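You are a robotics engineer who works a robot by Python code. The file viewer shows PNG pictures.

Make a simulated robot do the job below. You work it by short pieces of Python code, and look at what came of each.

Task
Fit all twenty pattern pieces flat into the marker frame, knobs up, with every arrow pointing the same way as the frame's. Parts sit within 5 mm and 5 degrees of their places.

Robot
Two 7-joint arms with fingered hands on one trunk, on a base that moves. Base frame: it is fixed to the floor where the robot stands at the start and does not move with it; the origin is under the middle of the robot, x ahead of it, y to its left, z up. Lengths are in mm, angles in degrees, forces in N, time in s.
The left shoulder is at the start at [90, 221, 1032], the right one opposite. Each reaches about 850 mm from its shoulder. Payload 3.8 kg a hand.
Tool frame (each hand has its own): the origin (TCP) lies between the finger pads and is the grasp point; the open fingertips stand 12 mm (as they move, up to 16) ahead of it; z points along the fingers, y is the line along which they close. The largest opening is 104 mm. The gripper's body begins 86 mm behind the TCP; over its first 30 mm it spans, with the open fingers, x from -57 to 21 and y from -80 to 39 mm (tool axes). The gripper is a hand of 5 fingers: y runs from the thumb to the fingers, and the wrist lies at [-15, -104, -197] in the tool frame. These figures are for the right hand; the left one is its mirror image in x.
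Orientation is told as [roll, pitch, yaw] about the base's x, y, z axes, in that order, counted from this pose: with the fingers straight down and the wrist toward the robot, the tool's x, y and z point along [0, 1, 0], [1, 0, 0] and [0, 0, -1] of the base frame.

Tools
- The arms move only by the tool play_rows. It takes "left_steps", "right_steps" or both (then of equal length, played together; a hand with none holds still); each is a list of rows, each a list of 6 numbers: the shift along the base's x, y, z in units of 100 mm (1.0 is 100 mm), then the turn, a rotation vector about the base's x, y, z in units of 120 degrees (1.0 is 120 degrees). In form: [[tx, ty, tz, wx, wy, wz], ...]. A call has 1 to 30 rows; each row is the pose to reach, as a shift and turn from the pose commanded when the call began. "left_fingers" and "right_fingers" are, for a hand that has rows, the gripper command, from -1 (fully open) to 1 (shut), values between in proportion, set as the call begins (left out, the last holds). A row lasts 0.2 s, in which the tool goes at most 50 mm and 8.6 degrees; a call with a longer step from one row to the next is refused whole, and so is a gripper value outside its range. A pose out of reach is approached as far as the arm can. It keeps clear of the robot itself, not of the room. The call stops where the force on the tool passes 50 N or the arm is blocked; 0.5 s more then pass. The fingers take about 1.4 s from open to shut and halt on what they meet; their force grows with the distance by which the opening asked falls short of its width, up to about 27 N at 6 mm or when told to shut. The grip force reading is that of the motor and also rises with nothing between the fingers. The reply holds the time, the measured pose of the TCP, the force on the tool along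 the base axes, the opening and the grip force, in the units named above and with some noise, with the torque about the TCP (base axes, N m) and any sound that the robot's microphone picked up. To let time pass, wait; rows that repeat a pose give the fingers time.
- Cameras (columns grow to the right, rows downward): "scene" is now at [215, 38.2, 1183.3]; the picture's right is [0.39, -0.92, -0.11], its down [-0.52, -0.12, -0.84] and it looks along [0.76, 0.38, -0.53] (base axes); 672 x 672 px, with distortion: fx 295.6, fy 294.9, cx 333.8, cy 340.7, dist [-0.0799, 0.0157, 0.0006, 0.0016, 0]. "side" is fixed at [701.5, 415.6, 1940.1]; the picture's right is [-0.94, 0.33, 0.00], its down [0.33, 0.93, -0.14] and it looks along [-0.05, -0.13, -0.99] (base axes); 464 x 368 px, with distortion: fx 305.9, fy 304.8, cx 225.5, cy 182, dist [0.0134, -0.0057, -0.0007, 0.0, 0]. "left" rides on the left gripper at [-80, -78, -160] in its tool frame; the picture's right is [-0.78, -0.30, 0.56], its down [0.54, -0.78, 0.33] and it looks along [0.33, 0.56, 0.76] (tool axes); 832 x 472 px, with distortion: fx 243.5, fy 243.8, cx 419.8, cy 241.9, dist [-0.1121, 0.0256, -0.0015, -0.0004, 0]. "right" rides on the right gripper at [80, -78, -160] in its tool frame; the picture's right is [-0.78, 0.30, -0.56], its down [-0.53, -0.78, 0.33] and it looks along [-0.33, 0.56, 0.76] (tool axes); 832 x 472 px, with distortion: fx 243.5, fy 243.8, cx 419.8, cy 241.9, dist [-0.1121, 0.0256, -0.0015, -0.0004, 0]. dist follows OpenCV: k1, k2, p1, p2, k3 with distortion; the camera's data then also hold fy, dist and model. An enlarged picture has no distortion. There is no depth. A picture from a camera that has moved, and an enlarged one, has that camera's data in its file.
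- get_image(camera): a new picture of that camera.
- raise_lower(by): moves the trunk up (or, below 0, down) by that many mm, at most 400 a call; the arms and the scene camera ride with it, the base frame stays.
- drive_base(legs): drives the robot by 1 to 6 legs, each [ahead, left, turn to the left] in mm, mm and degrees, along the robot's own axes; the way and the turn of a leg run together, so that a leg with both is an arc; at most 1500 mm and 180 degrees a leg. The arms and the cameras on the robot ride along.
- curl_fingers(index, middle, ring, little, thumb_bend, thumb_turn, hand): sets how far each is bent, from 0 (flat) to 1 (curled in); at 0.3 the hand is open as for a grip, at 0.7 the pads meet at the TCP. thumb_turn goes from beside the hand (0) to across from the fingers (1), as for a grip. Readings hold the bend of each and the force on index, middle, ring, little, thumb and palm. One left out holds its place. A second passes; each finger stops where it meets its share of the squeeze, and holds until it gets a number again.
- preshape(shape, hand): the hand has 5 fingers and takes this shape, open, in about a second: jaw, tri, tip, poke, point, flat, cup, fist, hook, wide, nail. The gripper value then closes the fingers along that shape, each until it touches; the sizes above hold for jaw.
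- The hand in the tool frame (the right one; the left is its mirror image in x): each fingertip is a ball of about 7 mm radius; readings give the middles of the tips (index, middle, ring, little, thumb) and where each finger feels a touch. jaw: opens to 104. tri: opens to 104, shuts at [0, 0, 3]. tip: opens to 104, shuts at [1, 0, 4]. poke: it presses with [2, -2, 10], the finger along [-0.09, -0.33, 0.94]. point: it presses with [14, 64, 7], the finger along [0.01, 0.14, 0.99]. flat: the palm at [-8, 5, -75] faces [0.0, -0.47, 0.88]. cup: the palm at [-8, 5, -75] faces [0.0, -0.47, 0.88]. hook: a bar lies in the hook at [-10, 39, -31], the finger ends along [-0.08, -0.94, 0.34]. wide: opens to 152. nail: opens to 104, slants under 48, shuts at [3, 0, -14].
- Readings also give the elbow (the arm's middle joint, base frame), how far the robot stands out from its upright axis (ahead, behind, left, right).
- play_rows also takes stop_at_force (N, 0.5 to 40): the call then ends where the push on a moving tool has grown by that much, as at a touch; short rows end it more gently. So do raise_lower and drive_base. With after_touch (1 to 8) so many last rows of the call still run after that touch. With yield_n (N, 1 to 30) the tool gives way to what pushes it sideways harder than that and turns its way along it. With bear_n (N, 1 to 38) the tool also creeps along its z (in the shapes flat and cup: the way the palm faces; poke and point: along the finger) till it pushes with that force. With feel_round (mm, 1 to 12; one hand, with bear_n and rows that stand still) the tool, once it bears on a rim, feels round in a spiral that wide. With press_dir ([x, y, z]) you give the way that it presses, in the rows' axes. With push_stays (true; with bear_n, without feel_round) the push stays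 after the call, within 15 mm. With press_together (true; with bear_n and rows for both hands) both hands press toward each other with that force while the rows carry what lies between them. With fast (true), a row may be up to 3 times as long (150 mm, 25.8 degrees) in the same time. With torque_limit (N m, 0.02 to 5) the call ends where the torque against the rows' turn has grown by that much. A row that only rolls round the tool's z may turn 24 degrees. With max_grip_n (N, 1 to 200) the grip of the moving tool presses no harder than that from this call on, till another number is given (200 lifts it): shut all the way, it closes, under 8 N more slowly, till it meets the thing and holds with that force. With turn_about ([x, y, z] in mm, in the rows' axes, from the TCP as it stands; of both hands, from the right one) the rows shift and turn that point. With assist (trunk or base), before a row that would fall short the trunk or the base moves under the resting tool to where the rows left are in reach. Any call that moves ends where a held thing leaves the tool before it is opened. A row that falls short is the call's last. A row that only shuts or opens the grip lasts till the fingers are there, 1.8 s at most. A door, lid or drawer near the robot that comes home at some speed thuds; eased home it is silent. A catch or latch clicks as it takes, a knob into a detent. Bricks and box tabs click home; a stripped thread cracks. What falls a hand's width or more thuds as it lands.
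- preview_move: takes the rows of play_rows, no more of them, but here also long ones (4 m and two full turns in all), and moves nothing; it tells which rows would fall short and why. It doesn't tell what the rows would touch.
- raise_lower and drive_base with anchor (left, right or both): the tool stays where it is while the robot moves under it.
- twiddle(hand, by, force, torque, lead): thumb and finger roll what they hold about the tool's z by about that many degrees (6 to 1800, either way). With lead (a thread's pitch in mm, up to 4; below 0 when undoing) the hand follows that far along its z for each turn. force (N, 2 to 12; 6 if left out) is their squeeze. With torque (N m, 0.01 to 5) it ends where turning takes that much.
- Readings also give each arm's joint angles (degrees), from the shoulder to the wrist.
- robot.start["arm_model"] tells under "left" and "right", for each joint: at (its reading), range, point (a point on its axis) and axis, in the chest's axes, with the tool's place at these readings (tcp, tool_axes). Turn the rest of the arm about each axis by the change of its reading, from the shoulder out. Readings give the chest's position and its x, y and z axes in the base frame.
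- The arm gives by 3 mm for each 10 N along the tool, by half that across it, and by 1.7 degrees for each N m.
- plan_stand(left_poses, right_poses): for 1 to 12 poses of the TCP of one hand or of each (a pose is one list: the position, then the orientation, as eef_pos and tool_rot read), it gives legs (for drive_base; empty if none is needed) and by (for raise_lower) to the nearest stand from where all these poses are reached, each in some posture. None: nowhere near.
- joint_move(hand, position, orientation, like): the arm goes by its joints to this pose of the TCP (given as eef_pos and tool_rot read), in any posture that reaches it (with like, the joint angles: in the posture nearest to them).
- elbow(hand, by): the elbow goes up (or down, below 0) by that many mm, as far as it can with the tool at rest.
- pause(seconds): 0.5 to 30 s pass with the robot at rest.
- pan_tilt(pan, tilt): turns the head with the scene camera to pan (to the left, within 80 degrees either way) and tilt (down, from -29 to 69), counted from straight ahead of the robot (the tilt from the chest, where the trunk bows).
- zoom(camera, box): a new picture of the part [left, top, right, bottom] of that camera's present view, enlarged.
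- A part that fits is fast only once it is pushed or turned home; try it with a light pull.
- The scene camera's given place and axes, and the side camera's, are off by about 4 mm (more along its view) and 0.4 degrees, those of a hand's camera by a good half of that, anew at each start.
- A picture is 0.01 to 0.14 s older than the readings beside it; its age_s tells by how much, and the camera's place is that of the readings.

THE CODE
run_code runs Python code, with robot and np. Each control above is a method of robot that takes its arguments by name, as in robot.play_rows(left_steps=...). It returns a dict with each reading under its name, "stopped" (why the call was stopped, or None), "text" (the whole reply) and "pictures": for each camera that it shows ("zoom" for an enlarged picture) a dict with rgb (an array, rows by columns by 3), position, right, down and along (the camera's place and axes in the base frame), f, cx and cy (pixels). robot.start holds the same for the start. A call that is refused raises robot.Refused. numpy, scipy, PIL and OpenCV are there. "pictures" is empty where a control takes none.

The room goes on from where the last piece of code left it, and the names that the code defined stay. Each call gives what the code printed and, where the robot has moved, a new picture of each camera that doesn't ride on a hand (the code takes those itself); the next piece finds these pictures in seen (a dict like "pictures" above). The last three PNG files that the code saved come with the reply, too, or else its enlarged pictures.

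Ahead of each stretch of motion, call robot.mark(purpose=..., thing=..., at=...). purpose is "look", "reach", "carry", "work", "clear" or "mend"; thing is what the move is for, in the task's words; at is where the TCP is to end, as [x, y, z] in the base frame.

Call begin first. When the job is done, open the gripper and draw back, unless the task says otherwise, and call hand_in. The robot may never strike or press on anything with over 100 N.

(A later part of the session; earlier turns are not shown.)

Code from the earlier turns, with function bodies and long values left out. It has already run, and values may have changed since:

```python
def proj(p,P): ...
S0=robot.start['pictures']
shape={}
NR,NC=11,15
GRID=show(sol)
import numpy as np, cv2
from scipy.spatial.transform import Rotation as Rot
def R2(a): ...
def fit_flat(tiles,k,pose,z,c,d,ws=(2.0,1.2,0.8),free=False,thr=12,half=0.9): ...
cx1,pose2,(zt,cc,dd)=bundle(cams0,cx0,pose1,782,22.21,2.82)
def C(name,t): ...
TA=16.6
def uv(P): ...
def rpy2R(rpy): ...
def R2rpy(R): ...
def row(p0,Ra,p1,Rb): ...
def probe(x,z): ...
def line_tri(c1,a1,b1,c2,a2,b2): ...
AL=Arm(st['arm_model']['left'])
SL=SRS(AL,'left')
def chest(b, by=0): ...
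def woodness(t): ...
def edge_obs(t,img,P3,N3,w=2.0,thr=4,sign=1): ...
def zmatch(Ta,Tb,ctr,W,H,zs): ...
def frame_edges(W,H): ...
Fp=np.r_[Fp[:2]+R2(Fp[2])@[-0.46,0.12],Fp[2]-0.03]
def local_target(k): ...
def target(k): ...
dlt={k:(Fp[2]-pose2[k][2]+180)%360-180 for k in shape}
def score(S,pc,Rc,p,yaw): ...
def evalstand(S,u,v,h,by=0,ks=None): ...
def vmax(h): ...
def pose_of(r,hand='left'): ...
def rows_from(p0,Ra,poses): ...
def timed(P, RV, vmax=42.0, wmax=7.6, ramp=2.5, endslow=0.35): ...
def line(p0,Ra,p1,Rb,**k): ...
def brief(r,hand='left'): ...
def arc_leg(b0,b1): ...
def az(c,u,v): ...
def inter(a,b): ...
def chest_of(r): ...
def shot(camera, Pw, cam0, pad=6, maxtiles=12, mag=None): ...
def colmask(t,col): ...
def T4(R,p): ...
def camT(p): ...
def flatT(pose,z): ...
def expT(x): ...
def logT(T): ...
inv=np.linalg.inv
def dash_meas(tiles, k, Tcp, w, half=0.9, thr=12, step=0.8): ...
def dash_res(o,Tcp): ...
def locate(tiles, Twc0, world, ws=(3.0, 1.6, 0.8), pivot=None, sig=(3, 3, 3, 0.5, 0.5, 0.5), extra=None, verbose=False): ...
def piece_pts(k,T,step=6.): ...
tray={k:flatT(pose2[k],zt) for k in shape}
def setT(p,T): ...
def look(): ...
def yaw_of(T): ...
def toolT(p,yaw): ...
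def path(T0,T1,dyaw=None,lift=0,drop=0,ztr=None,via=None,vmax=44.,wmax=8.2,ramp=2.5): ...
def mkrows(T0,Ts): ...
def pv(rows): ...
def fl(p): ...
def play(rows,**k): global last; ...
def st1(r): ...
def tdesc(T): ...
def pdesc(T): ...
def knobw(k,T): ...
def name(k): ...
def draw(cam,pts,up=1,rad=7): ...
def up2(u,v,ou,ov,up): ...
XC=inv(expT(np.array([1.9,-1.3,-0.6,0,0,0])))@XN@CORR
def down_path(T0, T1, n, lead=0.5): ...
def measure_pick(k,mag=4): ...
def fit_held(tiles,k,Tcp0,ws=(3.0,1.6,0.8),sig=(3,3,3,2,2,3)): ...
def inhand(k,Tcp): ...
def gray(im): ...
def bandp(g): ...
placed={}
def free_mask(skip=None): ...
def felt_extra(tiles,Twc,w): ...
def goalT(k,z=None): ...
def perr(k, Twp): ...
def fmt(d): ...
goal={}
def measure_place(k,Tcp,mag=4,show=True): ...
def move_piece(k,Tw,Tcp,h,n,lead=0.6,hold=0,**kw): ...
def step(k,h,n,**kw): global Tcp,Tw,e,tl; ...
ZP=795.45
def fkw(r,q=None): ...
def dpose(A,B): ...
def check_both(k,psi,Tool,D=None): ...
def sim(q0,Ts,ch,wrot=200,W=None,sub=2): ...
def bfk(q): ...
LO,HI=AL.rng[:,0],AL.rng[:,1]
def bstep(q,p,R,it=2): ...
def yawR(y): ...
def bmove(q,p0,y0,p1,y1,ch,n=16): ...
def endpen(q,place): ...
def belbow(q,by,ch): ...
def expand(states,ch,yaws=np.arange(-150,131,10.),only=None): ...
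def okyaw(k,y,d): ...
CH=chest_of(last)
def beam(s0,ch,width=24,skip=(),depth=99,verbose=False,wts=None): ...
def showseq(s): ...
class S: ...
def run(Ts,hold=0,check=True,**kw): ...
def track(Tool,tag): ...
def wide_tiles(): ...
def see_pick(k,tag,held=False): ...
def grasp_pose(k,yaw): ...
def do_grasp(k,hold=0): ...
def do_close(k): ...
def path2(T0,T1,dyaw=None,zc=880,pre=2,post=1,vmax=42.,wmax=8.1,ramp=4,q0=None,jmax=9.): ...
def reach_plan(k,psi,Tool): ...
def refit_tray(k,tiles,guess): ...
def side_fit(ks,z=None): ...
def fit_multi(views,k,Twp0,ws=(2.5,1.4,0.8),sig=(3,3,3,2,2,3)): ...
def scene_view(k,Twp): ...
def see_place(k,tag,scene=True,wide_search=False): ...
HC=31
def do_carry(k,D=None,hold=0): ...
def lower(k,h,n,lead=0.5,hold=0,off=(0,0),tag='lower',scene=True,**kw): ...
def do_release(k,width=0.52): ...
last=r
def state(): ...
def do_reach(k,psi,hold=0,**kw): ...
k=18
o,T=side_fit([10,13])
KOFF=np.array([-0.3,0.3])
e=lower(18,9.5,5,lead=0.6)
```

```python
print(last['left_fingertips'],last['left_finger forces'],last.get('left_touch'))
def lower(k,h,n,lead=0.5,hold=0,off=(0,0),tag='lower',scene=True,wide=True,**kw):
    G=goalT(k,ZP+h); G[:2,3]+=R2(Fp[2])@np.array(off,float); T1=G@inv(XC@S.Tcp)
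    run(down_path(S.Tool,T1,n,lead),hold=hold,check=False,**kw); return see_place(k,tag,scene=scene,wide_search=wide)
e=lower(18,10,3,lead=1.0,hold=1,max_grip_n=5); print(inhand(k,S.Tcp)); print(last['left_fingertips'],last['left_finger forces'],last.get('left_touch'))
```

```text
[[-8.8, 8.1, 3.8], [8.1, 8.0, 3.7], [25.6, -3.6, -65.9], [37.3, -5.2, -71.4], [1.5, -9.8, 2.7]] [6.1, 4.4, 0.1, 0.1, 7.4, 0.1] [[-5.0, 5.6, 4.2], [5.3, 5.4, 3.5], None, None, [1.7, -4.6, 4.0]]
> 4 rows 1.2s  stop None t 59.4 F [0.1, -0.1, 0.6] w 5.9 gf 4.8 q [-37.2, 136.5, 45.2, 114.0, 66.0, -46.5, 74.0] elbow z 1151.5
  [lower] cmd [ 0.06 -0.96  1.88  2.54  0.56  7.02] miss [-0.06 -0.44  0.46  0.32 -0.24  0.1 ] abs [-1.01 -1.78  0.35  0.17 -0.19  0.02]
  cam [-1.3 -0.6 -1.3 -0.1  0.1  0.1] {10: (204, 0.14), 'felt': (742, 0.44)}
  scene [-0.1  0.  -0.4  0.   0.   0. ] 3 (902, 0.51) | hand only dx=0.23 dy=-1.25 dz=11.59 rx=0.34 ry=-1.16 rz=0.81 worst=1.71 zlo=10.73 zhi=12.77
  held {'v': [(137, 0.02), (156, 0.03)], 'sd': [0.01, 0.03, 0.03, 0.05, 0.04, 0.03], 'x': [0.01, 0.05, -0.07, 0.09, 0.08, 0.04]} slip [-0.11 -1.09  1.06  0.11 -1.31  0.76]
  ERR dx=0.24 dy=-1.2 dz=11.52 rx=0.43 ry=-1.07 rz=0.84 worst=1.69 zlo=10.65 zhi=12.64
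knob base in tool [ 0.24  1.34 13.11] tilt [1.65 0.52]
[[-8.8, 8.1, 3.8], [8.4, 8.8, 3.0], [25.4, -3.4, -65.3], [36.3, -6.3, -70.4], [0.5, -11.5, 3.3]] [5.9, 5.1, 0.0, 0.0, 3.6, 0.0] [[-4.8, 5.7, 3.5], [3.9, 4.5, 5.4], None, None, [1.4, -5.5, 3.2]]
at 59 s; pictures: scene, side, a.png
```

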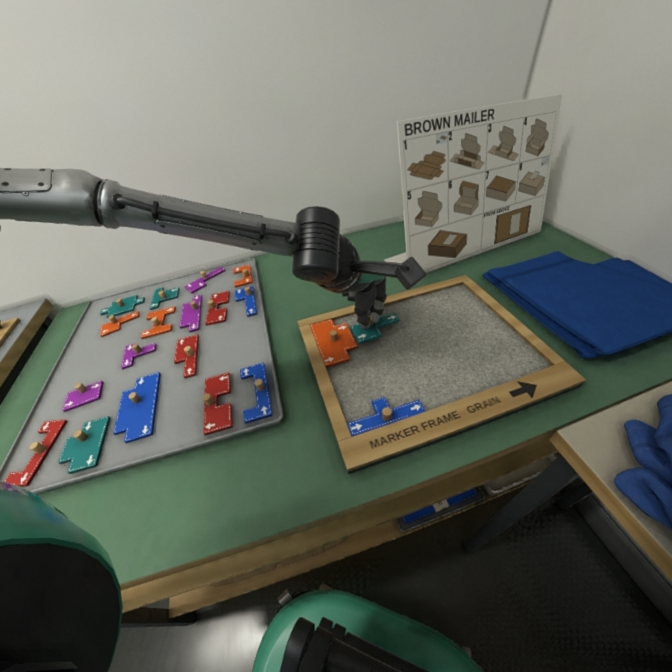

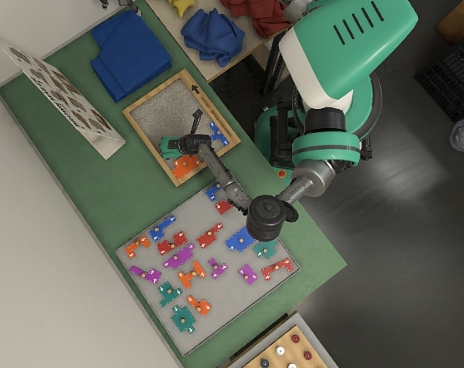

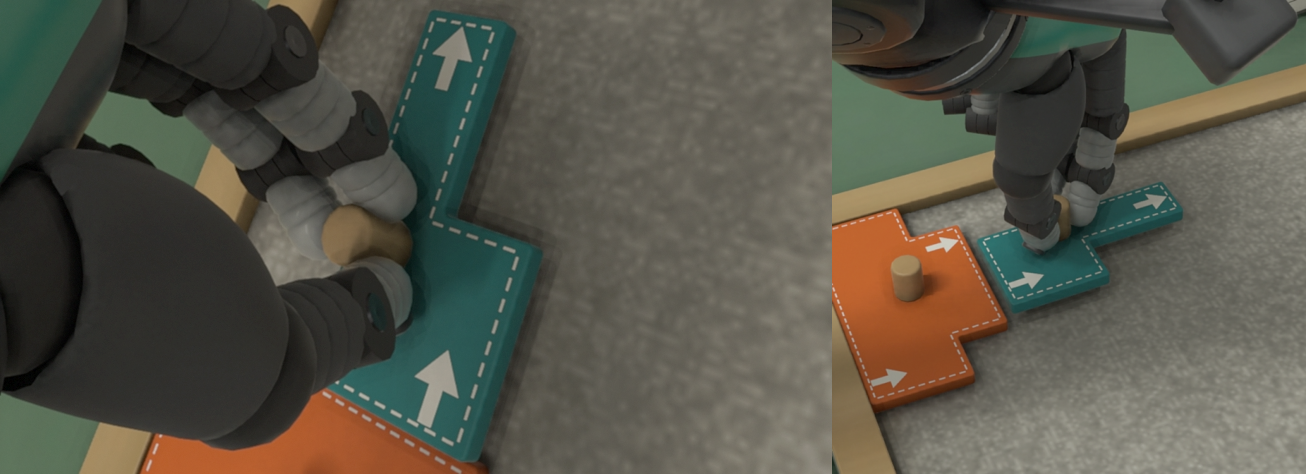

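```python
e=lower(18,8.2,3,lead=0.67,hold=0); print(inhand(k,S.Tcp)); print(last['left_fingertips'],last['left_finger forces'])
```

```text
> 3 rows 0.9s  stop None t 60.3 F [-0.3, -0.1, -0.3] w 5.1 gf 5.4 q [-37.6, 136.9, 45.1, 112.7, 68.3, -45.9, 71.2] elbow z 1148.5
  [lower] cmd [ 1.25  0.39 -3.29  0.9   0.72 -0.85] miss [ 0.78  0.19  0.24 -0.17  0.3  -0.  ] abs [-0.23 -1.59  0.59 -0.    0.11  0.01]
  cam [ 1.1  0.7 -0.3 -0.1  0.   0.1] {10: (355, 0.11), 'felt': (724, 0.46)}
  scene [ 0.1 -0.1 -0.1  0.   0.  -0. ] 3 (902, 0.5) | hand only dx=0.2 dy=0.82 dz=8.19 rx=-0.2 ry=-1.0 rz=0.48 worst=1.28 zlo=7.57 zhi=9.19
  held {'v': [(211, 0.02), (161, 0.04)], 'sd': [0.01, 0.02, 0.03, 0.05, 0.04, 0.03], 'x': [0.03, -0.13, 0.3, 0.1, 0.03, -0.03]} slip [ 0.17 -0.04  0.05  0.25 -0.89  0.45]
  ERR dx=0.23 dy=0.69 dz=8.49 rx=-0.09 ry=-0.97 rz=0.45 worst=1.12 zlo=7.91 zhi=9.44
knob base in tool [ 0.09  1.43 13.06] tilt [ 2.1  -0.29]
[[-8.8, 8.1, 3.8], [8.9, 8.1, 5.3], [25.4, -3.4, -65.3], [36.3, -6.3, -70.4], [0.5, -11.5, 3.3]] [5.7, 4.1, 0.1, 0.0, 3.3, 0.0]
at 60 s; pictures: scene, side, a.png
```

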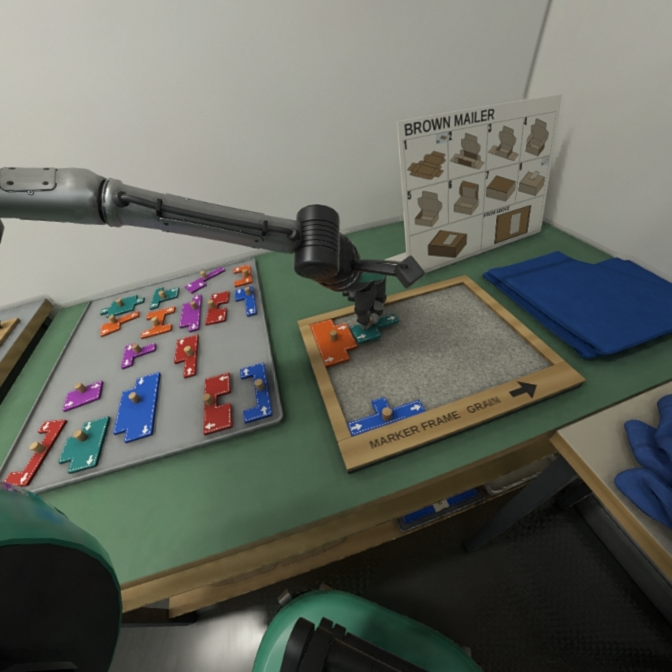

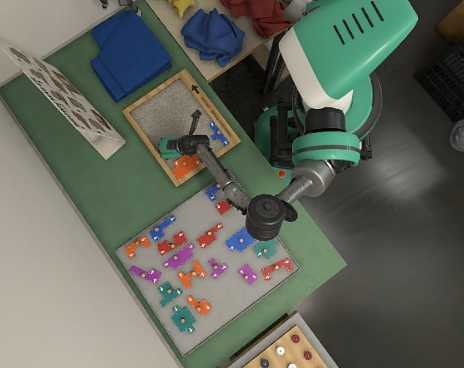

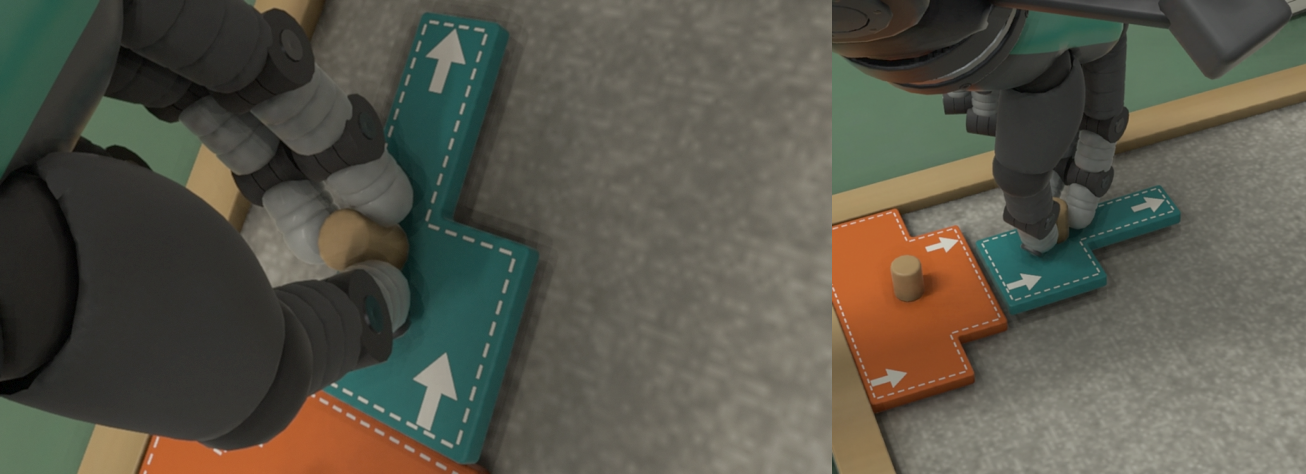

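```python
e=lower(18,0.5,4,lead=0.5,hold=0,off=(0.1,0.1),tag='insert',stop_at_force=4); print(inhand(k,S.Tcp)); print(last['left_fingertips'],last['left_finger forces'])
```

```text
> 4 rows 1.1s  stop None t 61.4 F [0.3, -0.3, 0.3] w 5.1 gf 4.7 q [-42.1, 135.8, 48.4, 111.9, 66.2, -47.8, 70.0] elbow z 1137.6
  [insert] cmd [-0.55 -0.25 -7.98  0.96  0.19 -0.44] miss [-0.55  0.14 -0.21 -0.15 -0.09 -0.07] abs [-0.78 -1.46  0.39 -0.15  0.02 -0.06]
  cam [-0.8 -0.1 -1.  -0.   0.1 -0. ] {10: (329, 0.1), 'felt': (689, 0.47)}
  scene [-0.3  0.2  6.2 -0.1 -0.3 -0. ] 3 (896, 0.56) | hand only dx=-0.22 dy=-0.28 dz=0.01 rx=-0.15 ry=0.0 rz=0.05 worst=0.31 zlo=-0.02 zhi=0.1
  held {'v': [(211, 0.02), (157, 0.04)], 'sd': [0.01, 0.02, 0.03, 0.05, 0.04, 0.03], 'x': [0.01, 0.02, -0.01, 0.16, -0.1, -0.08]} slip [-0.06  0.12 -0.29 -0.03  0.07  0.04]
  ERR dx=-0.2 dy=-0.26 dz=0.01 rx=0.01 ry=-0.1 rz=-0.03 worst=0.29 zlo=-0.06 zhi=0.11
knob base in tool [ 0.21  1.48 13.35] tilt [ 2.08 -0.22]
[[-8.8, 8.1, 3.8], [8.9, 8.1, 5.3], [25.4, -3.4, -65.3], [36.3, -6.3, -70.4], [0.5, -11.5, 3.3]] [5.6, 3.9, 0.0, 0.0, 3.3, 0.1]
at 61 s; pictures: scene, side, a.png
```

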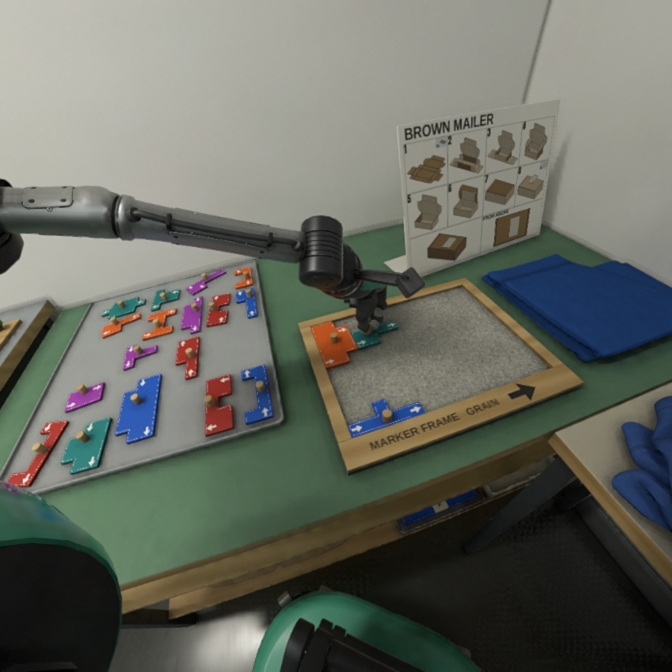

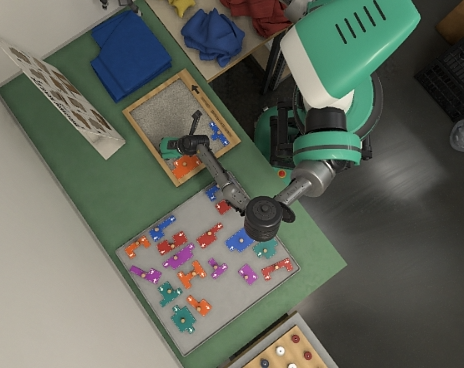

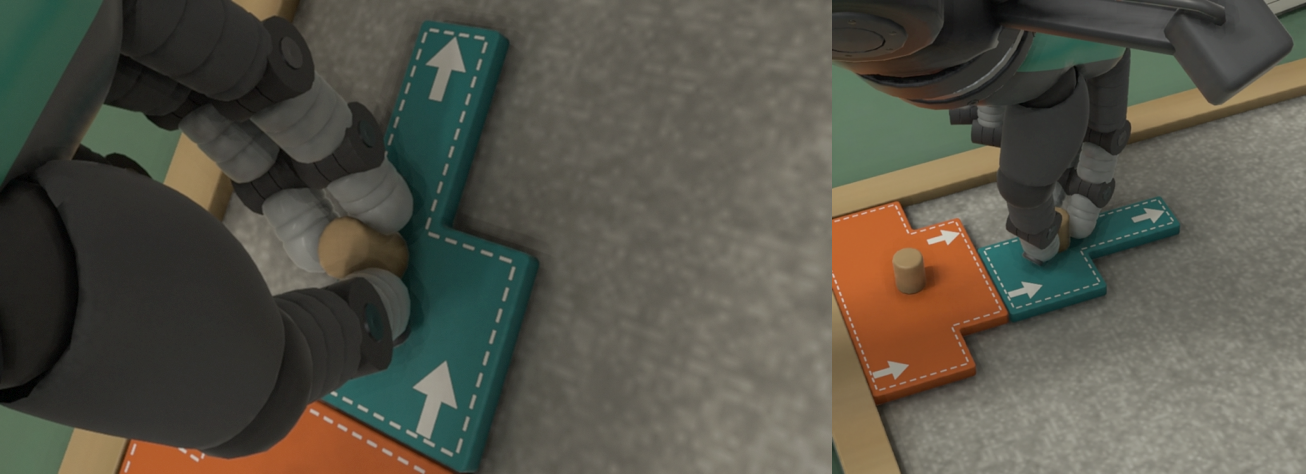

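```python
e=do_release(18,0.54); print(last['chest position'],last['left_fingertips'])
```

```text
> 1 rows 1.7s  stop None t 63.1 F [-1.2, 0.3, 0.2] w 23.9 gf 0.1 q [-42.1, 135.8, 48.3, 112.0, 66.0, -47.8, 70.2] elbow z 1137.6
  [release] cmd [0. 0. 0. 0. 0. 0.] miss [-0.28  0.32 -0.47 -0.03 -0.03  0.01] abs [-1.07 -1.13 -0.08 -0.18 -0.01 -0.05]
  cam [-1.6  0.7 -0.8 -0.1  0.1  0.1] {10: (282, 0.1), 'felt': (684, 0.43)}
  scene [ 0.1 -0.  -0.2 -0.   0.  -0. ] 3 (895, 0.54) | hand only dx=-0.42 dy=-0.09 dz=0.05 rx=-0.11 ry=0.01 rz=0.31 worst=0.48 zlo=0.03 zhi=0.12
  held {'v': [(196, 0.01), (151, 0.05)], 'sd': [0.01, 0.03, 0.03, 0.04, 0.04, 0.03], 'x': [0.03, 0.1, -0.16, 0.12, -0.06, -0.06]} slip [ 0.2   0.44  0.36 -0.01  0.09  0.27]
  ERR dx=-0.39 dy=0.01 dz=-0.1 rx=0.01 ry=-0.05 rz=0.25 worst=0.44 zlo=-0.14 zhi=-0.05
[234.2, 142.7, 1046.1] [[-8.7, 19.3, 3.6], [8.3, 19.1, 4.6], [24.8, -5.8, -55.6], [35.9, -7.9, -61.9], [0.1, -19.3, 2.3]]
at 63 s; pictures: scene, side, a.png
```

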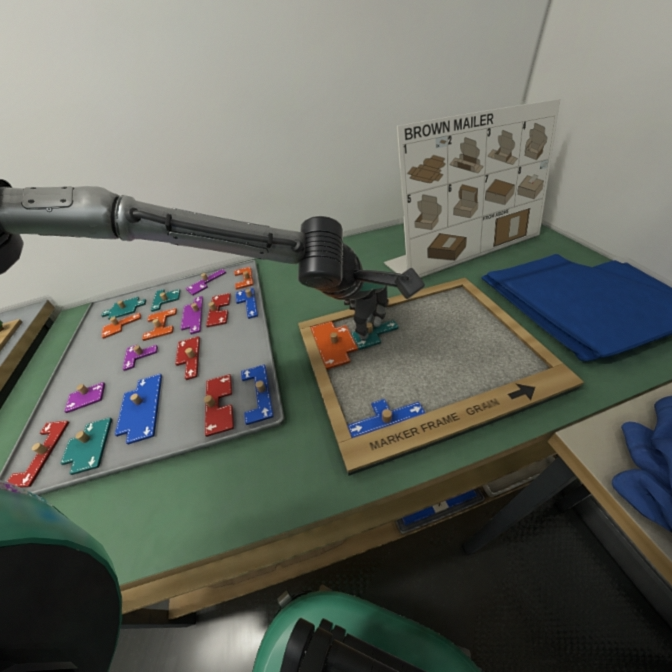

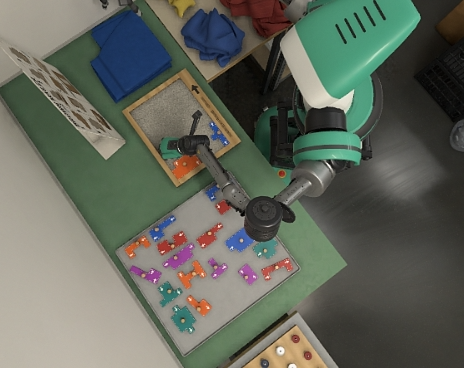

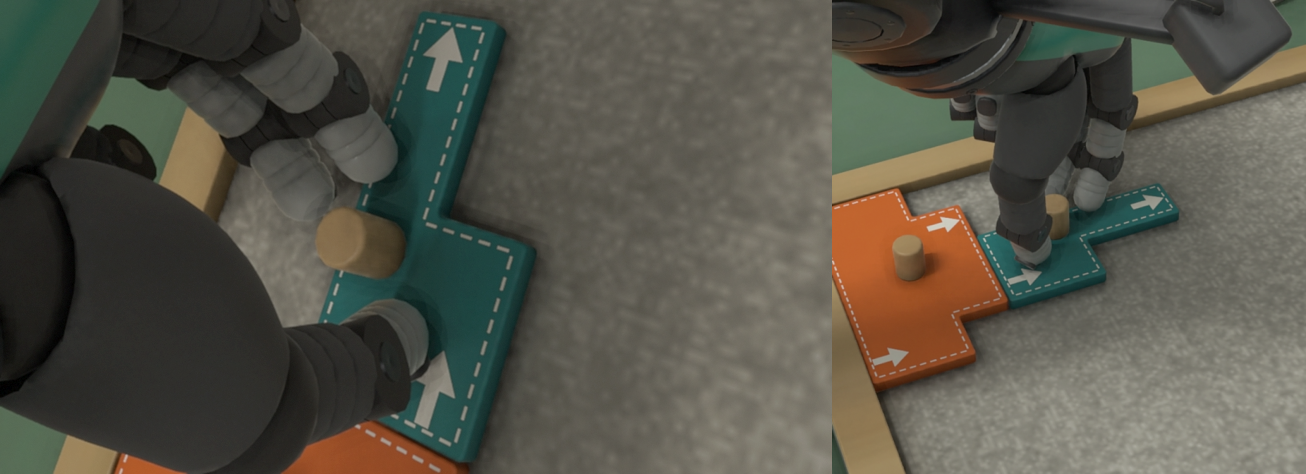

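```python
def simlim(q,Ts,sub=2):
    pc,Rc=CH; q=np.array(q,float)[None]; Q=[];E=[];Z=[]
    p_,R_=AL.fk(q[0]); Tp=T4(Rc@R_,pc+Rc@p_)
    for T in Ts:
        d=dpose(T,Tp)
        for u in np.arange(1,sub+1)/sub:
            p=Tp[:3,3]+d[:3]*u; R=Rot.from_rotvec(np.radians(d[3:])*u).as_matrix()@Tp[:3,:3]
            q,err,pts=bstep(q,((p-pc)@Rc)[None],(Rc.T@R)[None],3)
        Q.append(q[0]);E.append(err[0]);Z.append((pc+Rc@pts[0,3])[2]); Tp=T
    return np.array(Q),np.array(E),np.array(Z)
def predict(k,psi,D=None):
    D=dlt[k] if D is None else D
    T1,Ts=reach_plan(k,psi,S.Tool); Tg=grasp_pose(k,TA+psi)
    Q1,E1,Z1=simlim(last['left_joint angles'],Ts+[Tg])
    Th=goalT(k,ZP+HC)@inv(tray[k])@Tg; Tp=goalT(k)@inv(tray[k])@Tg
    T2=path2(Tg,Th,dyaw=D,zc=885,q0=Q1[-1]); Q2,E2,Z2=simlim(Q1[-1],T2+[Tp])
    Q=np.vstack([Q1,Q2]); m=np.minimum(Q-LO,HI-Q).min(0)
    print(k,psi,'rows',len(Ts),len(T2),'pick',Q1[-1].round(0),'place',Q2[-1].round(0),'minmargin',m.round(0),'err %.1f'%max(E1.max(),E2.max()),'elbow',round(Z1.min()),round(Z2.min()),round(Z2[-1]))
CH=chest_of(last)
for psi in (-20,-10,0,10,20): predict(6,psi)
B=beam(state(),CH,width=30); showseq(B[0])
```

```text
6 -20 rows 18 22 pick [-19.  75.  41.  91.  72. -59.  10.] place [-66. 147. 100.  85.  29. -87.  72.] minmargin [ 0.  0. 47. 27. 86. 22. 77.] err 319.5 elbow 976 977 1063
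6 -10 rows 18 22 pick [-19.  75.  41.  94.  63. -61.  25.] place [-66. 147.  75. 109.  54. -96. 105.] minmargin [ 0.  0. 59. 27. 87. 19. 67.] err 354.4 elbow 977 978 1076
6 0 rows 18 22 pick [-19.  77.  39.  96.  57. -64.  40.] place [-66. 147.  80.  99.  58. -73. 107.] minmargin [ 0.  0. 37. 26. 85.  8. 62.] err 248.7 elbow 982 983 1065
6 10 rows 18 23 pick [-20.  79.  37.  97.  53. -68.  53.] place [-66. 147. 101.  80.  34. -97.  94.] minmargin [ 0.  0. 38. 26. 83.  0. 47.] err 292.9 elbow 993 993 1064
6 20 rows 18 23 pick [-20.  84.  35.  97.  51. -72.  66.] place [ -66.  147.   76.  102.   61. -115.  128.] minmargin [ 0.  0. 57. 26. 82.  0. 34.] err 365.9 elbow 1009 1009 1076
total 118.4
 1 psi   40 D -181 c   8.8 pen   5.5 [-54. 116.  38.  40.  90. -53.  60.] [-45. 137.  48. 102. 147. -51. -78.] [1063. 1129.]
20 psi  -80 D  -89 c  12.5 pen   9.5 [ -6.  57.  27. 134.  79. -76. -16.] [ 90.  -7. -57.  42.  90. -98. -86.] [889. 971.]
 4 psi  -10 D  -89 c   2.1 pen   0.0 [ 79.  49. -43.  56.  44. -66.  27.] [ 77.  29. -49.  79.  74. -74. -26.] [958. 921.]
19 psi   80 D -179 c  31.5 pen  26.4 [ 143.   72. -136.  131.   86. -112.  172.] [104.   2. -93.  30. 116. -57. -41.] [1085. 1024.]
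 9 psi  -90 D  -89 c   1.5 pen   0.0 [102.  57. -90.  46. 126. -71. -71.] [ 104.   25.  -91.   58.  124.  -99. -106.] [1023. 1022.]
14 psi  -70 D   -6 c   3.0 pen   0.0 [111. 121. -97.  89. 122. -72. -71.] [ 99.  22. -87.  91.  63. -60.  36.] [1021. 1004.]
16 psi -150 D  103 c   8.0 pen   3.4 [  95.  118.  -90.   91.  119. -108. -138.] [ 84.  56. -72. 126.  48. -77.  60.] [1057.  973.]
 5 psi   40 D -192 c   2.8 pen   0.0 [ 81.  87. -69.  72.  56. -70.  70.] [ 88.  39. -72.  97. 109. -78. -60.] [1027.  969.]
15 psi -150 D   89 c   3.1 pen   0.0 [  78.  102.  -73.   96.  127.  -98. -119.] [ 89.  36. -76. 110.  50. -73.  50.] [1059.  967.]
12 psi  -50 D  -89 c   2.2 pen   0.0 [ 83. 110. -78. 116.  98. -41.  -9.] [ 89.  34. -73.  98. 101. -71. -43.] [1069.  966.]
11 psi -120 D   86 c   3.3 pen   0.0 [  79.   84.  -65.   58.  124.  -99. -108.] [ 88.  35. -74. 106.  42. -86.  69.] [1021.  963.]
 8 psi   40 D  -83 c   1.3 pen   0.0 [ 83.  68. -66.  87.  44. -95.  93.] [ 91.  25. -72.  76.  48. -70.  45.] [993. 971.]
 2 psi   50 D -179 c   4.4 pen   1.6 [ 88.  61. -65.  50.  42. -82.  77.] [ 93.   5. -66.  46.  95. -76. -57.] [997. 981.]
 7 psi  -90 D   91 c   3.1 pen   0.0 [ 82.  64. -52.  43. 107. -86. -79.] [  86.   38.  -69.   98.   37. -100.   88.] [991. 958.]
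17 psi -150 D   91 c   4.7 pen   0.0 [  85.  116.  -83.  101.  126. -100. -129.] [ 90.  33. -75.  96.  54. -68.  42.] [1076.  972.]
 6 psi  -20 D    1 c   2.4 pen   0.0 [ 82.  99. -75.  91.  85. -45.  14.] [ 94.   9. -78.  73.  39. -89.  79.] [1049.  979.]
 3 psi    0 D   62 c  23.8 pen  20.5 [ 92.  53. -64.  38.  59. -57.  24.] [ 142.   20. -132.  111.  111.  -92.  172.] [ 998. 1181.]
at 63 s; pictures: none, as the robot has not moved
```

```python
pc,Rc=CH
Tl=S.Tool.copy(); Tl[2,3]=885
q0=simlim(last['left_joint angles'],[Tl],sub=4)[0][-1]; print(q0.round(0))
def ideal(T,j1=100):
    q=np.array([j1,85,-90,85,90,-60,0.]); best=None
    r=SL.solve(Rc.T@(T[:3,3]-pc),Rc.T@T[:3,:3],np.arange(60,125,1.))
    if r is None: return None
    Q=r[0].reshape(-1,7); Q=Q[(Q[:,5]<0)&((Q>LO)&(Q<HI)).all(1)]
    if not len(Q): return None
    return Q[np.abs(Q[:,0]-j1).argmin()]
out=[]
for k_ in tray:
    for psi in range(-150,61,10):
        if not okyaw(k_,float(psi),dlt[k_]): continue
        T=grasp_pose(k_,TA+psi); T[2,3]=885
        for j1 in (80,100):
            q1=ideal(T,j1)
            if q1 is None or abs(q1[0]-j1)>8: continue
            u=np.linspace(0,1,30)[:,None]; p,R,pts,_=bfk(q0+(q1-q0)*u); P=pc+p@Rc.T; Rw=Rc@R
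            a,b=P[0],P[-1]; t=np.clip((P-a)@(b-a)/((b-a)@(b-a)),0,1); dev=np.linalg.norm(P-a-t[:,None]*(b-a),axis=1).max()
            out.append((dev,k_,psi,q1.round(0),P[:,2].min().round(0),P[:,2].max().round(0),np.degrees(np.arccos(-Rw[:,2,2].max())).round(0),(pc+pts[:,3]@Rc.T)[:,2].min().round(0)))
out.sort(key=lambda x:x[0]); seen_k=set()
for o_ in out:
    if (o_[1],o_[3][0]>90) not in seen_k: seen_k.add((o_[1],o_[3][0]>90)); print(round(o_[0]),*o_[1:])
```

```text
[-34. 134.  52. 111.  78. -53.  61.]
88 12 -70 [ 79. 108. -62. 107. 120. -59. -37.] 885.0 952.0 18.0 1078.0
95 8 0 [ 79.  79. -51.  95.  57. -78.  51.] 885.0 979.0 13.0 1016.0
101 8 -20 [ 96.  84. -72.  92.  73. -65.  28.] 884.0 983.0 13.0 1034.0
101 12 30 [  95.   94.  -71.  125.   58. -100.   93.] 885.0 959.0 13.0 1044.0
103 15 -60 [ 80. 136. -70. 122. 132. -51. -45.] 885.0 948.0 28.0 1129.0
103 7 -30 [ 82.  86. -56.  85.  84. -62.   6.] 885.0 988.0 13.0 1032.0
105 7 -60 [101.  81. -75.  69. 108. -68. -38.] 878.0 989.0 13.0 1033.0
108 11 -70 [ 79. 107. -64.  85. 128. -69. -58.] 885.0 973.0 20.0 1074.0
110 6 -50 [ 79.  95. -57.  76. 111. -64. -34.] 885.0 988.0 14.0 1049.0
118 6 20 [ 94.  93. -71.  97.  59. -79.  62.] 885.0 996.0 16.0 1043.0
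118 20 -50 [ 80. 106. -55. 143.  83. -58.  33.] 885.0 930.0 14.0 1075.0
126 11 -100 [ 98.  93. -74.  68. 125. -95. -84.] 885.0 990.0 24.0 1041.0
129 14 -50 [ 79. 131. -74.  99. 135. -57. -53.] 885.0 978.0 26.0 1118.0
129 2 40 [100.  66. -70.  56.  46. -84.  65.] 852.0 1014.0 15.0 1011.0
132 17 -70 [ 80. 146. -77. 117. 144. -63. -73.] 885.0 964.0 38.0 1139.0
140 15 -110 [ 99. 115. -78. 104. 131. -90. -82.] 885.0 976.0 33.0 1053.0
141 20 -70 [ 99. 104. -74. 137.  97. -58.   2.] 885.0 940.0 16.0 1048.0
153 9 -30 [ 80.  67. -47.  83.  66. -72.  18.] 878.0 984.0 13.0 992.0
156 16 -70 [ 80. 145. -81. 104. 147. -71. -83.] 885.0 983.0 40.0 1137.0
156 9 -30 [100.  71. -75.  83.  74. -64.  21.] 868.0 977.0 11.0 1018.0
164 14 -100 [ 99. 110. -78.  75. 128. -99. -92.] 885.0 1010.0 33.0 1049.0
168 17 -150 [  97.  117.  -77.  101.  127. -115. -120.] 885.0 990.0 50.0 1058.0
187 16 -140 [  92.  121.  -77.   90.  126. -115. -126.] 885.0 1009.0 52.0 1072.0
189 3 -10 [103.  53. -67.  35.  67. -63.   7.] 823.0 1021.0 15.0 992.0
218 4 -20 [100.  54. -68.  54.  67. -66.  17.] 832.0 996.0 13.0 989.0
at 63 s; pictures: none, as the robot has not moved
```

```python
k=8; psi=0
T1=grasp_pose(k,TA+psi); T1[2,3]=870; like=ideal(T1,98); print(like.round(0))
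u=np.linspace(0,1,12)[:,None]; p,R,pts,_=bfk(q0+(like-q0)*u); P=pc+p@Rc.T; print(np.c_[uv(P),P[:,2]].round(0).tolist())
Tg=grasp_pose(k,TA+psi); Th=goalT(k,ZP+HC)@inv(tray[k])@Tg
Q,E,Z=simlim(like,[Tg]+path2(Tg,Th,dyaw=dlt[k],zc=885)); print(Q[-1].round(0),E.max().round(1),Z.min().round(0))
Tl=toolT(np.r_[S.Tool[:2,3],885],yaw_of(S.Tool)); d=dpose(Tl,S.Tool)
Ts=[T4(Rot.from_rotvec(np.radians(d[3:])*max(0,(u_-.3)/.7)).as_matrix()@S.Tool[:3,:3],S.Tool[:3,3]+d[:3]*u_) for u_ in (0.09,0.3,0.6,0.86,1.0)]
run(Ts); S.Tool=Ts[-1]
robot.mark(purpose='reach',thing=name(k),at=fl(Tg[:3,3]))
r=robot.joint_move(hand='left',position=fl(T1[:3,3]),orientation=[0,0,round(TA+psi,1)],like=fl(like)); last=r; st1(r); print(r['text'][:200])
S.cmd=T1.copy(); S.aim=T1; S.d=np.zeros(6); S.n=0; S.dt=0
see_pick(k,'joint')
```

```text
[100.  81. -78.  95.  60. -73.  54.]
[[136.0, 780.0, 885.0], [68.0, 858.0, 920.0], [-8.0, 915.0, 952.0], [-83.0, 952.0, 971.0], [-151.0, 972.0, 975.0], [-202.0, 982.0, 964.0], [-234.0, 985.0, 942.0], [-244.0, 986.0, 916.0], [-235.0, 986.0, 891.0], [-213.0, 987.0, 873.0], [-184.0, 989.0, 866.0], [-153.0, 993.0, 870.0]]
[ 98.  27. -76.  65.  86. -60. -10.] 0.0 1006.0
> 5 rows 1.6s  stop None t 64.7 F [0.1, -0.4, -0.2] w 24.0 gf 0.0 q [-32.4, 133.4, 51.9, 111.6, 81.0, -52.6, 59.7] elbow z 1156.8
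  stop None t 69.0 F [-0.3, 0.2, -0.3] w 24.0 gf 0.0 q [93.5, 81.3, -70.2, 95.4, 59.7, -74.3, 53.4] elbow z 1025.5
time_s: 69.0
left_eef_pos: [907.1, 430.5, 871.4]
left_tool_rot: [0.0, 0.2, 16.6]
left_contact_force: [-0.3, 0.2, -0.3]
left_ft_torque: [0.0, 0.01, 0.0]
left_gripper_width: 24.0
left_gripper_force: 0.0
  [joint] cmd [0. 0. 0. 0. 0. 0.] miss [ 0.87 -0.03 -1.91  0.07  0.08 -0.03] abs [ 0.87 -0.03 -1.91  0.07  0.08 -0.03]
  knob in tool [-0.15 -0.44 79.25] [-1.1 -0.5  0.6 -0.  -0.1  0. ] (393, 0.02)
at 69 s; pictures: scene, side, 393_zoom.png, 394_zoom.png
```

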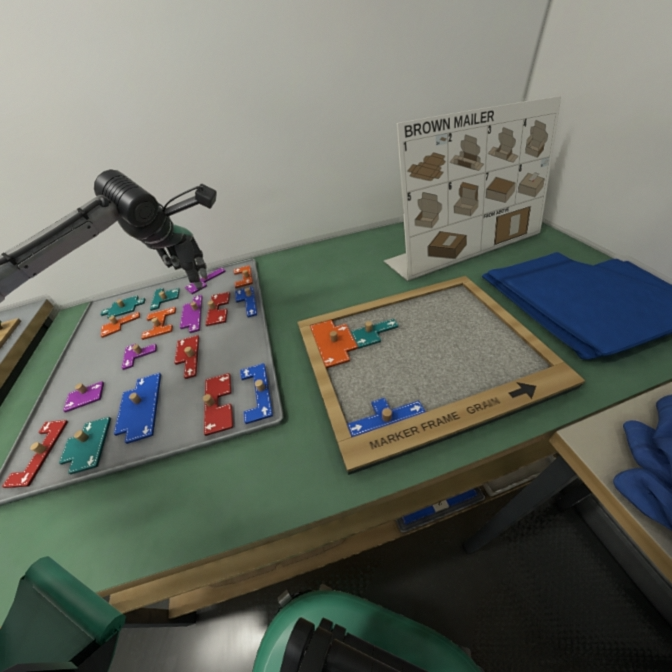

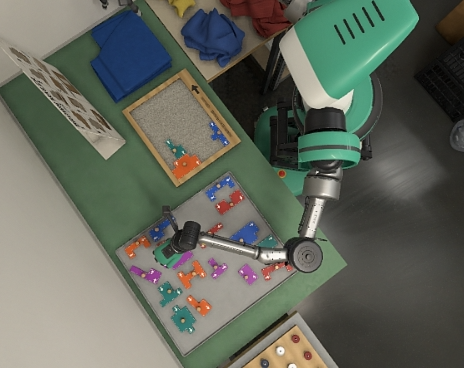

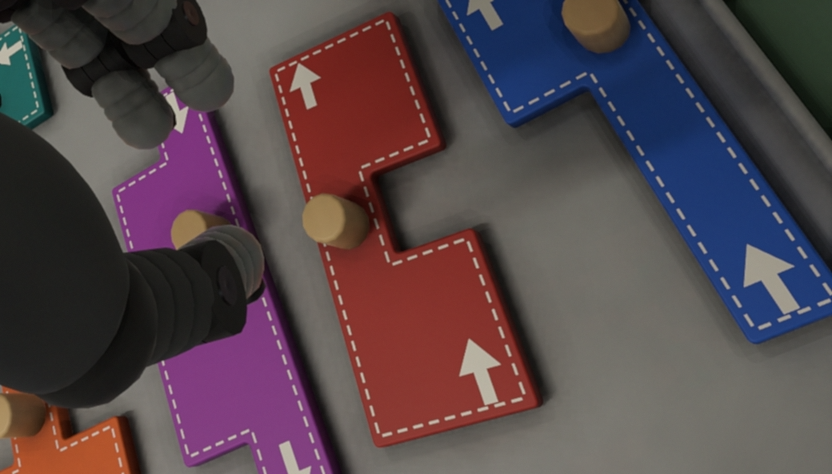

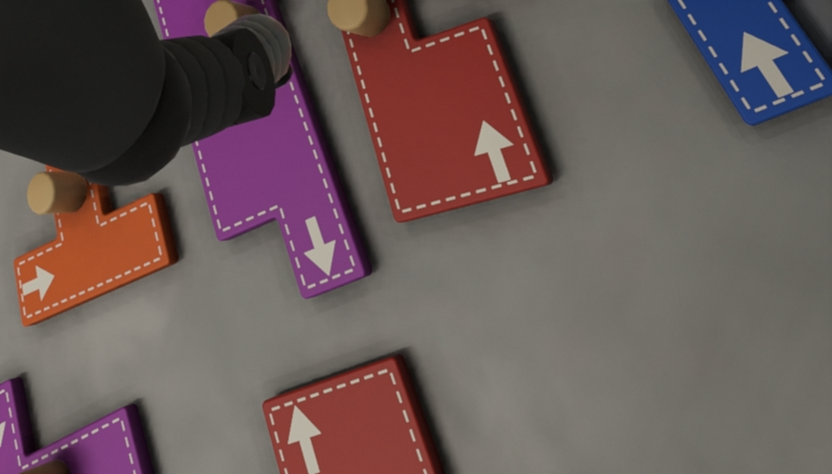

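```python
from scipy.optimize import minimize
G_PP,G_RIM=1.2,1.0
def build_contacts():
    Cn=[]
    for r in range(NR):
        for c in range(NC):
            a=GRID[r,c]; x0=(c-7.5)*cc; y0=(5.5-r)*cc
            for (dr,dc,n,ends) in ((0,1,(1,0),((x0+cc,y0),(x0+cc,y0-cc))),(1,0,(0,-1),((x0,y0-cc),(x0+cc,y0-cc))),(0,-1,(-1,0),((x0,y0),(x0,y0-cc))),(-1,0,(0,1),((x0,y0),(x0+cc,y0)))):
                r2,c2=r+dr,c+dc; b=GRID[r2,c2] if 0<=r2<NR and 0<=c2<NC else 0
                if b==a or (b and b<a): continue
                for e_ in ends: Cn.append((int(a),int(b),n,(round(e_[0],3),round(e_[1],3))))
    Cn=sorted(set(Cn)); A=np.zeros((len(Cn),21*3)); g0=np.zeros(len(Cn))
    for i,(a,b,n,e_) in enumerate(Cn):
        n=np.array(n,float); g0[i]=G_PP if b else G_RIM
        for j,s_ in ((a,-1),(b,1)):
            if j:
                rr_=np.array(e_)-local_target(j); A[i,3*j:3*j+3]=s_*np.r_[n,np.radians(1)*(n@[-rr_[1],rr_[0]])]
    return Cn,A,g0
CN,CA,CG=build_contacts()
def dev(k,T):
    pd=pdesc(T); t=target(k); return np.r_[R2(-Fp[2])@(pd[:2]-t[:2]),(pd[5]-t[2]+180)%360-180]
def devvec():
    x=np.zeros(63)
    for j in placed: x[3*j:3*j+3]=dev(j,placed[j])
    return x
def update_goals(verbose=True):
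    x0=devvec(); free=[j for j in shape if j not in placed]
    if not free: return
    idx=np.concatenate([np.arange(3*j,3*j+3) for j in free]); act=np.array([a in free or b in free for a,b,_,_ in CN])
    A=CA[act]; g=CG[act]+A@x0; Af=A[:,idx]
    def f(y):
        w=np.exp(-(g+Af@y)/0.22); return np.log(w.sum())+0.02*y@y,-(Af.T@w)/0.22/w.sum()+0.04*y
    y=minimize(f,np.zeros(len(idx)),jac=True,method='L-BFGS-B').x; gg=g+Af@y
    for i,j in enumerate(free):
        t=target(j); d=y[3*i:3*i+3]; goal[j]=np.r_[t[:2]+R2(Fp[2])@d[:2],t[2]+d[2]]
    if verbose: i=gg.argmin(); print('  goals: least gap %.2f at'%gg[i],[c for c,a in zip(CN,act) if a][i][:3],{j:y[3*i_:3*i_+3].round(1).tolist() for i_,j in enumerate(free) if np.abs(y[3*i_:3*i_+3]).max()>0.15})
def gaps(k,T,future=False):
    x=devvec(); x[3*k:3*k+3]=dev(k,T)
    for j in shape:
        if j not in placed and j!=k: x[3*j:3*j+3]=dev(j,goalT(j))
    g=CG+CA@x; out={}
    for (a,b,n,_),v in zip(CN,g):
        if k in (a,b):
            j=b if a==k else a
            if (j==0 or j in placed)!=future: out[j]=round(min(out.get(j,9),float(v)),2)
    return out
def side_update(ks=None,reps=3,verbose=True):
    ks=list(placed) if ks is None else ks; cam=C('side',S0['side']); Pw=np.concatenate([piece_pts(j,placed[j]) for j in ks]); q=proj(cam,Pw)
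    T=[]
    for rep in range(reps):
        T+=[C('side',t) for t in shot('side',Pw,dict(cam,cx=cam['cx']+(0,2.3,-1.6,1.2)[rep],cy=cam['cy']+(0,-1.4,2.2,1.1)[rep]),pad=7,maxtiles=6)]
    for j in ks:
        pd=pdesc(placed[j]); p,inf=fit_flat(T,j,pd[[0,1,5]],ZP,cc,dd,ws=(2,1.2,.8))
        if inf and inf['n']>100*reps*0.8 and inf['mad']<0.12:
            old=dev(j,placed[j]); placed[j]=flatT(p,ZP); new=dev(j,placed[j])
            if verbose: print('  side',j,new.round(2),'change',(new-old).round(2),'n',inf['n'],'mad %.2f'%inf['mad'])
        else: print('  side',j,'not seen',inf)
    return T
T=side_update(); update_goals()
def down2(T0,T1,n):
    d=dpose(T1,T0); u=np.arange(1,n+1)/n; uz=0.35*u+0.65*(0.5-0.5*np.cos(np.pi*u**0.8)); uh=np.minimum(1,u/0.6)
    return [T4(Rot.from_rotvec(np.radians(d[3:])*b).as_matrix()@T0[:3,:3],T0[:3,3]+d[:3]*[b,b,a]) for a,b in zip(uz,uh)]
GRIP=5
def do_close(k):
    run([S.Tool],check=False,left_fingers=1,max_grip_n=GRIP); print('  ',last['left_finger forces']); see_pick(k,'close',held=True)
def do_grasp(k):
    Tg=grasp_pose(k,yaw_of(S.Tool)); n=int(np.clip(np.ceil((S.Tool[2,3]-Tg[2,3])/11),3,7))
    run(down2(S.Tool,Tg,n),check=False); see_pick(k,'down')
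    kb=(inv(S.Tool)@np.r_[knobw(k,tray[k]),1])[:3]
    if abs(kb[0]-KOFF[0])>1.8 or abs(kb[1])>3.5 or not 11.8<kb[2]<15.4: raise RuntimeError('off the knob %s'%kb)
    do_close(k)
KOFF=np.array([0.1,0.4])
do_grasp(8)
```

```text
side 10 [0.03 0.34 0.13] change [-0.09  0.03  0.01] n 1299 mad 0.04
  side 13 [ 0.66 -0.29 -0.46] change [0.03 0.1  0.  ] n 618 mad 0.05
  side 18 [-0.3  -0.05  0.3 ] change [ 0.06 -0.07  0.05] n 889 mad 0.03
  goals: least gap 0.74 at (5, 13, (-1, 0)) {5: [0.5, -0.1, 0.2], 12: [0.3, 0.1, 0.0]}
> 6 rows 1.6s  stop None t 70.6 F [-0.5, 0.2, 0.4] w 24.0 gf 0.1 q [86.6, 81.5, -73.1, 95.7, 56.1, -66.1, 58.6] elbow z 1018.6
  [down] cmd [ -0.85  -0.38 -65.95  -0.07  -0.08   0.  ] miss [ 0.29 -0.39  1.21  0.01  0.05  0.  ] abs [ 1.15 -0.43 -0.7   0.08  0.14 -0.03]
  knob in tool [ 0.55  0.25 14.51] [-0.   0.4 -0.4 -0.1  0.  -0. ] (252, 0.02)
> 1 rows 1.6s  stop None t 72.2 F [-0.4, -0.8, 0.7] w 4.8 gf 5.3 q [86.6, 81.6, -73.1, 95.7, 56.1, -66.1, 58.6] elbow z 1018.6
   [3.1, 3.4, 0.0, 0.0, 5.3, 0.1]
  held {'n': 252, 'mad': 0.007, 'sd': [0.02, 0.02, 0.05, 0.07, 0.04, 0.02], 'x': [2.51, 0.36, 0.68, -0.02, 0.4, 0.26]} knob base in tool [ 0.61  2.71 13.83] tilt [-0.01  0.35]
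at 72 s; pictures: scene, side, a.png
```

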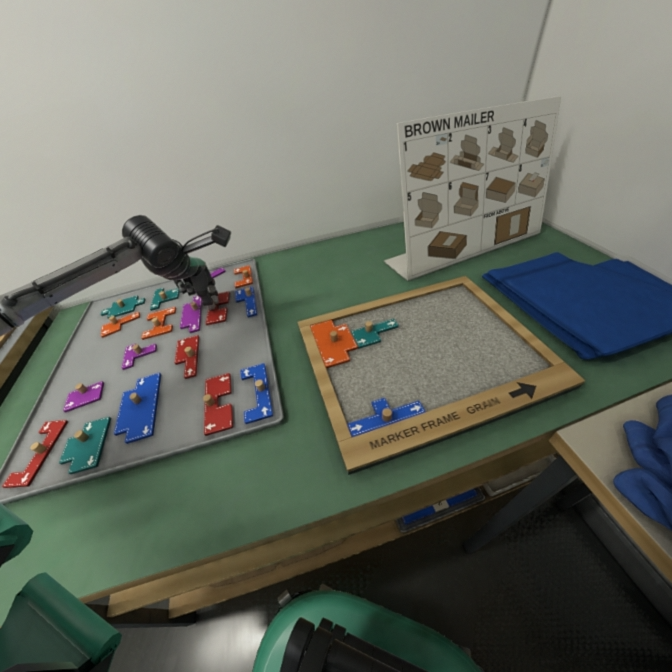

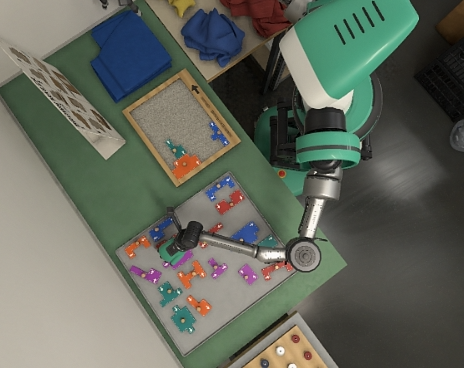

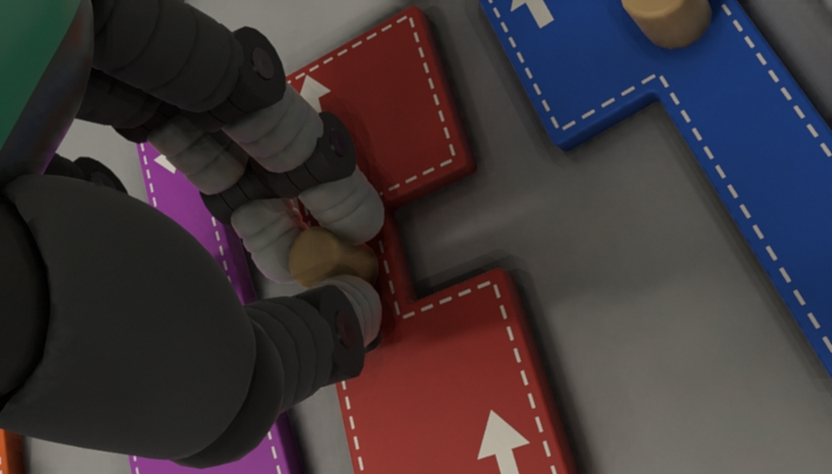

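```python
def report(k): print('  gaps',gaps(k,S.Twp),'future',gaps(k,S.Twp,True),'|',inhand(k,S.Tcp),last['left_finger forces'],last['left_gripper_width'])
def lower(k,h,n,lead=0.5,hold=0,off=(0,0),tag='lower',scene=True,wide=True,**kw):
    G=goalT(k,ZP+h); G[:2,3]+=R2(Fp[2])@np.array(off,float); T1=G@inv(XC@S.Tcp)
    run(down2(S.Tool,T1,n) if n>=4 and lead==0.5 else down_path(S.Tool,T1,n,lead),hold=hold,check=False,**kw); e=see_place(k,tag,scene=scene,wide_search=wide); report(k); return e
e=do_carry(8); report(8)
assert e['worst']<7 and e['zlo']>22
e=lower(8,10,4)
```

```text
> 18 rows 4.0s  stop None t 76.2 F [0.1, 0.1, -0.6] w 2.3 gf 4.5 q [97.4, 28.1, -72.7, 67.7, 83.1, -61.9, -9.0] elbow z 992.0
  [carry] cmd [ -41.17 -449.21   36.92   -0.22   -0.38  -83.22] miss [-1.33 -1.52 -1.    0.06  0.29  0.2 ] abs [-0.18 -1.95 -1.71  0.21  0.22  0.18]
  cam [ 0.1  1.  -1.   0.1  0.2 -0. ] {18: (150, 0.13), 'felt': (527, 0.38)}
  scene [  0.6  -0.1 -10.4   0.2   0.4   0. ] 4 (871, 0.59) | hand only dx=0.51 dy=-1.64 dz=29.22 rx=-0.0 ry=0.65 rz=-1.43 worst=3.02 zlo=28.59 zhi=29.85
  held {'v': [(258, 0.02), (213, 0.06)], 'sd': [0.01, 0.01, 0.02, 0.03, 0.02, 0.02], 'x': [-0.03, -0.05, 0.17, 0.08, -0.04, 0.01]} slip [-0.56  0.08 -0.6   0.34  0.47 -1.62]
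  ERR dx=0.48 dy=-1.69 dz=29.39 rx=0.07 ry=0.61 rz=-1.42 worst=3.06 zlo=28.76 zhi=29.99
  gaps {0: 1.41} future {4: -0.76, 6: -1.92, 7: 1.41, 19: 0.4} | knob base in tool [ 0.75  2.17 14.42] tilt [-0.4   0.77] [2.9, 3.4, 0.0, 0.0, 5.0, 0.0] 2.3
> 4 rows 1.1s  stop None t 77.3 F [-0.4, -0.2, 0.1] w 2.3 gf 4.7 q [95.1, 28.8, -72.9, 68.4, 81.7, -59.3, -8.1] elbow z 985.6
  [lower] cmd [  1.41   1.06 -19.41  -0.6   -0.1    1.42] miss [ 0.48  0.45 -0.83 -0.1  -0.04 -0.24] abs [ 0.3  -1.5  -2.54  0.1   0.19 -0.06]
  cam [ 0.2  0.4 -0.8  0.   0.1  0.1] {18: (116, 0.13), 'felt': (482, 0.34)}
  scene [-0.  -0.1  0.   0.  -0.  -0. ] 4 (816, 0.56) | hand only dx=-0.23 dy=0.65 dz=9.01 rx=-0.04 ry=-0.07 rz=-0.28 worst=0.92 zlo=8.93 zhi=9.09
  held {'v': [(253, 0.02), (213, 0.06)], 'sd': [0.01, 0.01, 0.02, 0.04, 0.02, 0.02], 'x': [0.16, 0.15, -0.32, 0.2, -0.14, -0.06]} slip [ 0.19  0.21 -0.49  0.15 -0.1  -0.1 ]
  ERR dx=-0.07 dy=0.8 dz=8.68 rx=0.16 ry=-0.21 rz=-0.34 worst=1.12 zlo=8.39 zhi=8.91
  gaps {0: -0.02} future {4: 0.97, 6: 1.61, 7: 1.07, 19: 1.16} | knob base in tool [ 0.94  2.38 14.91] tilt [-0.54  0.66] [3.1, 3.4, 0.2, 0.1, 5.1, 0.0] 2.3
at 77 s; pictures: scene, side, a.png
```

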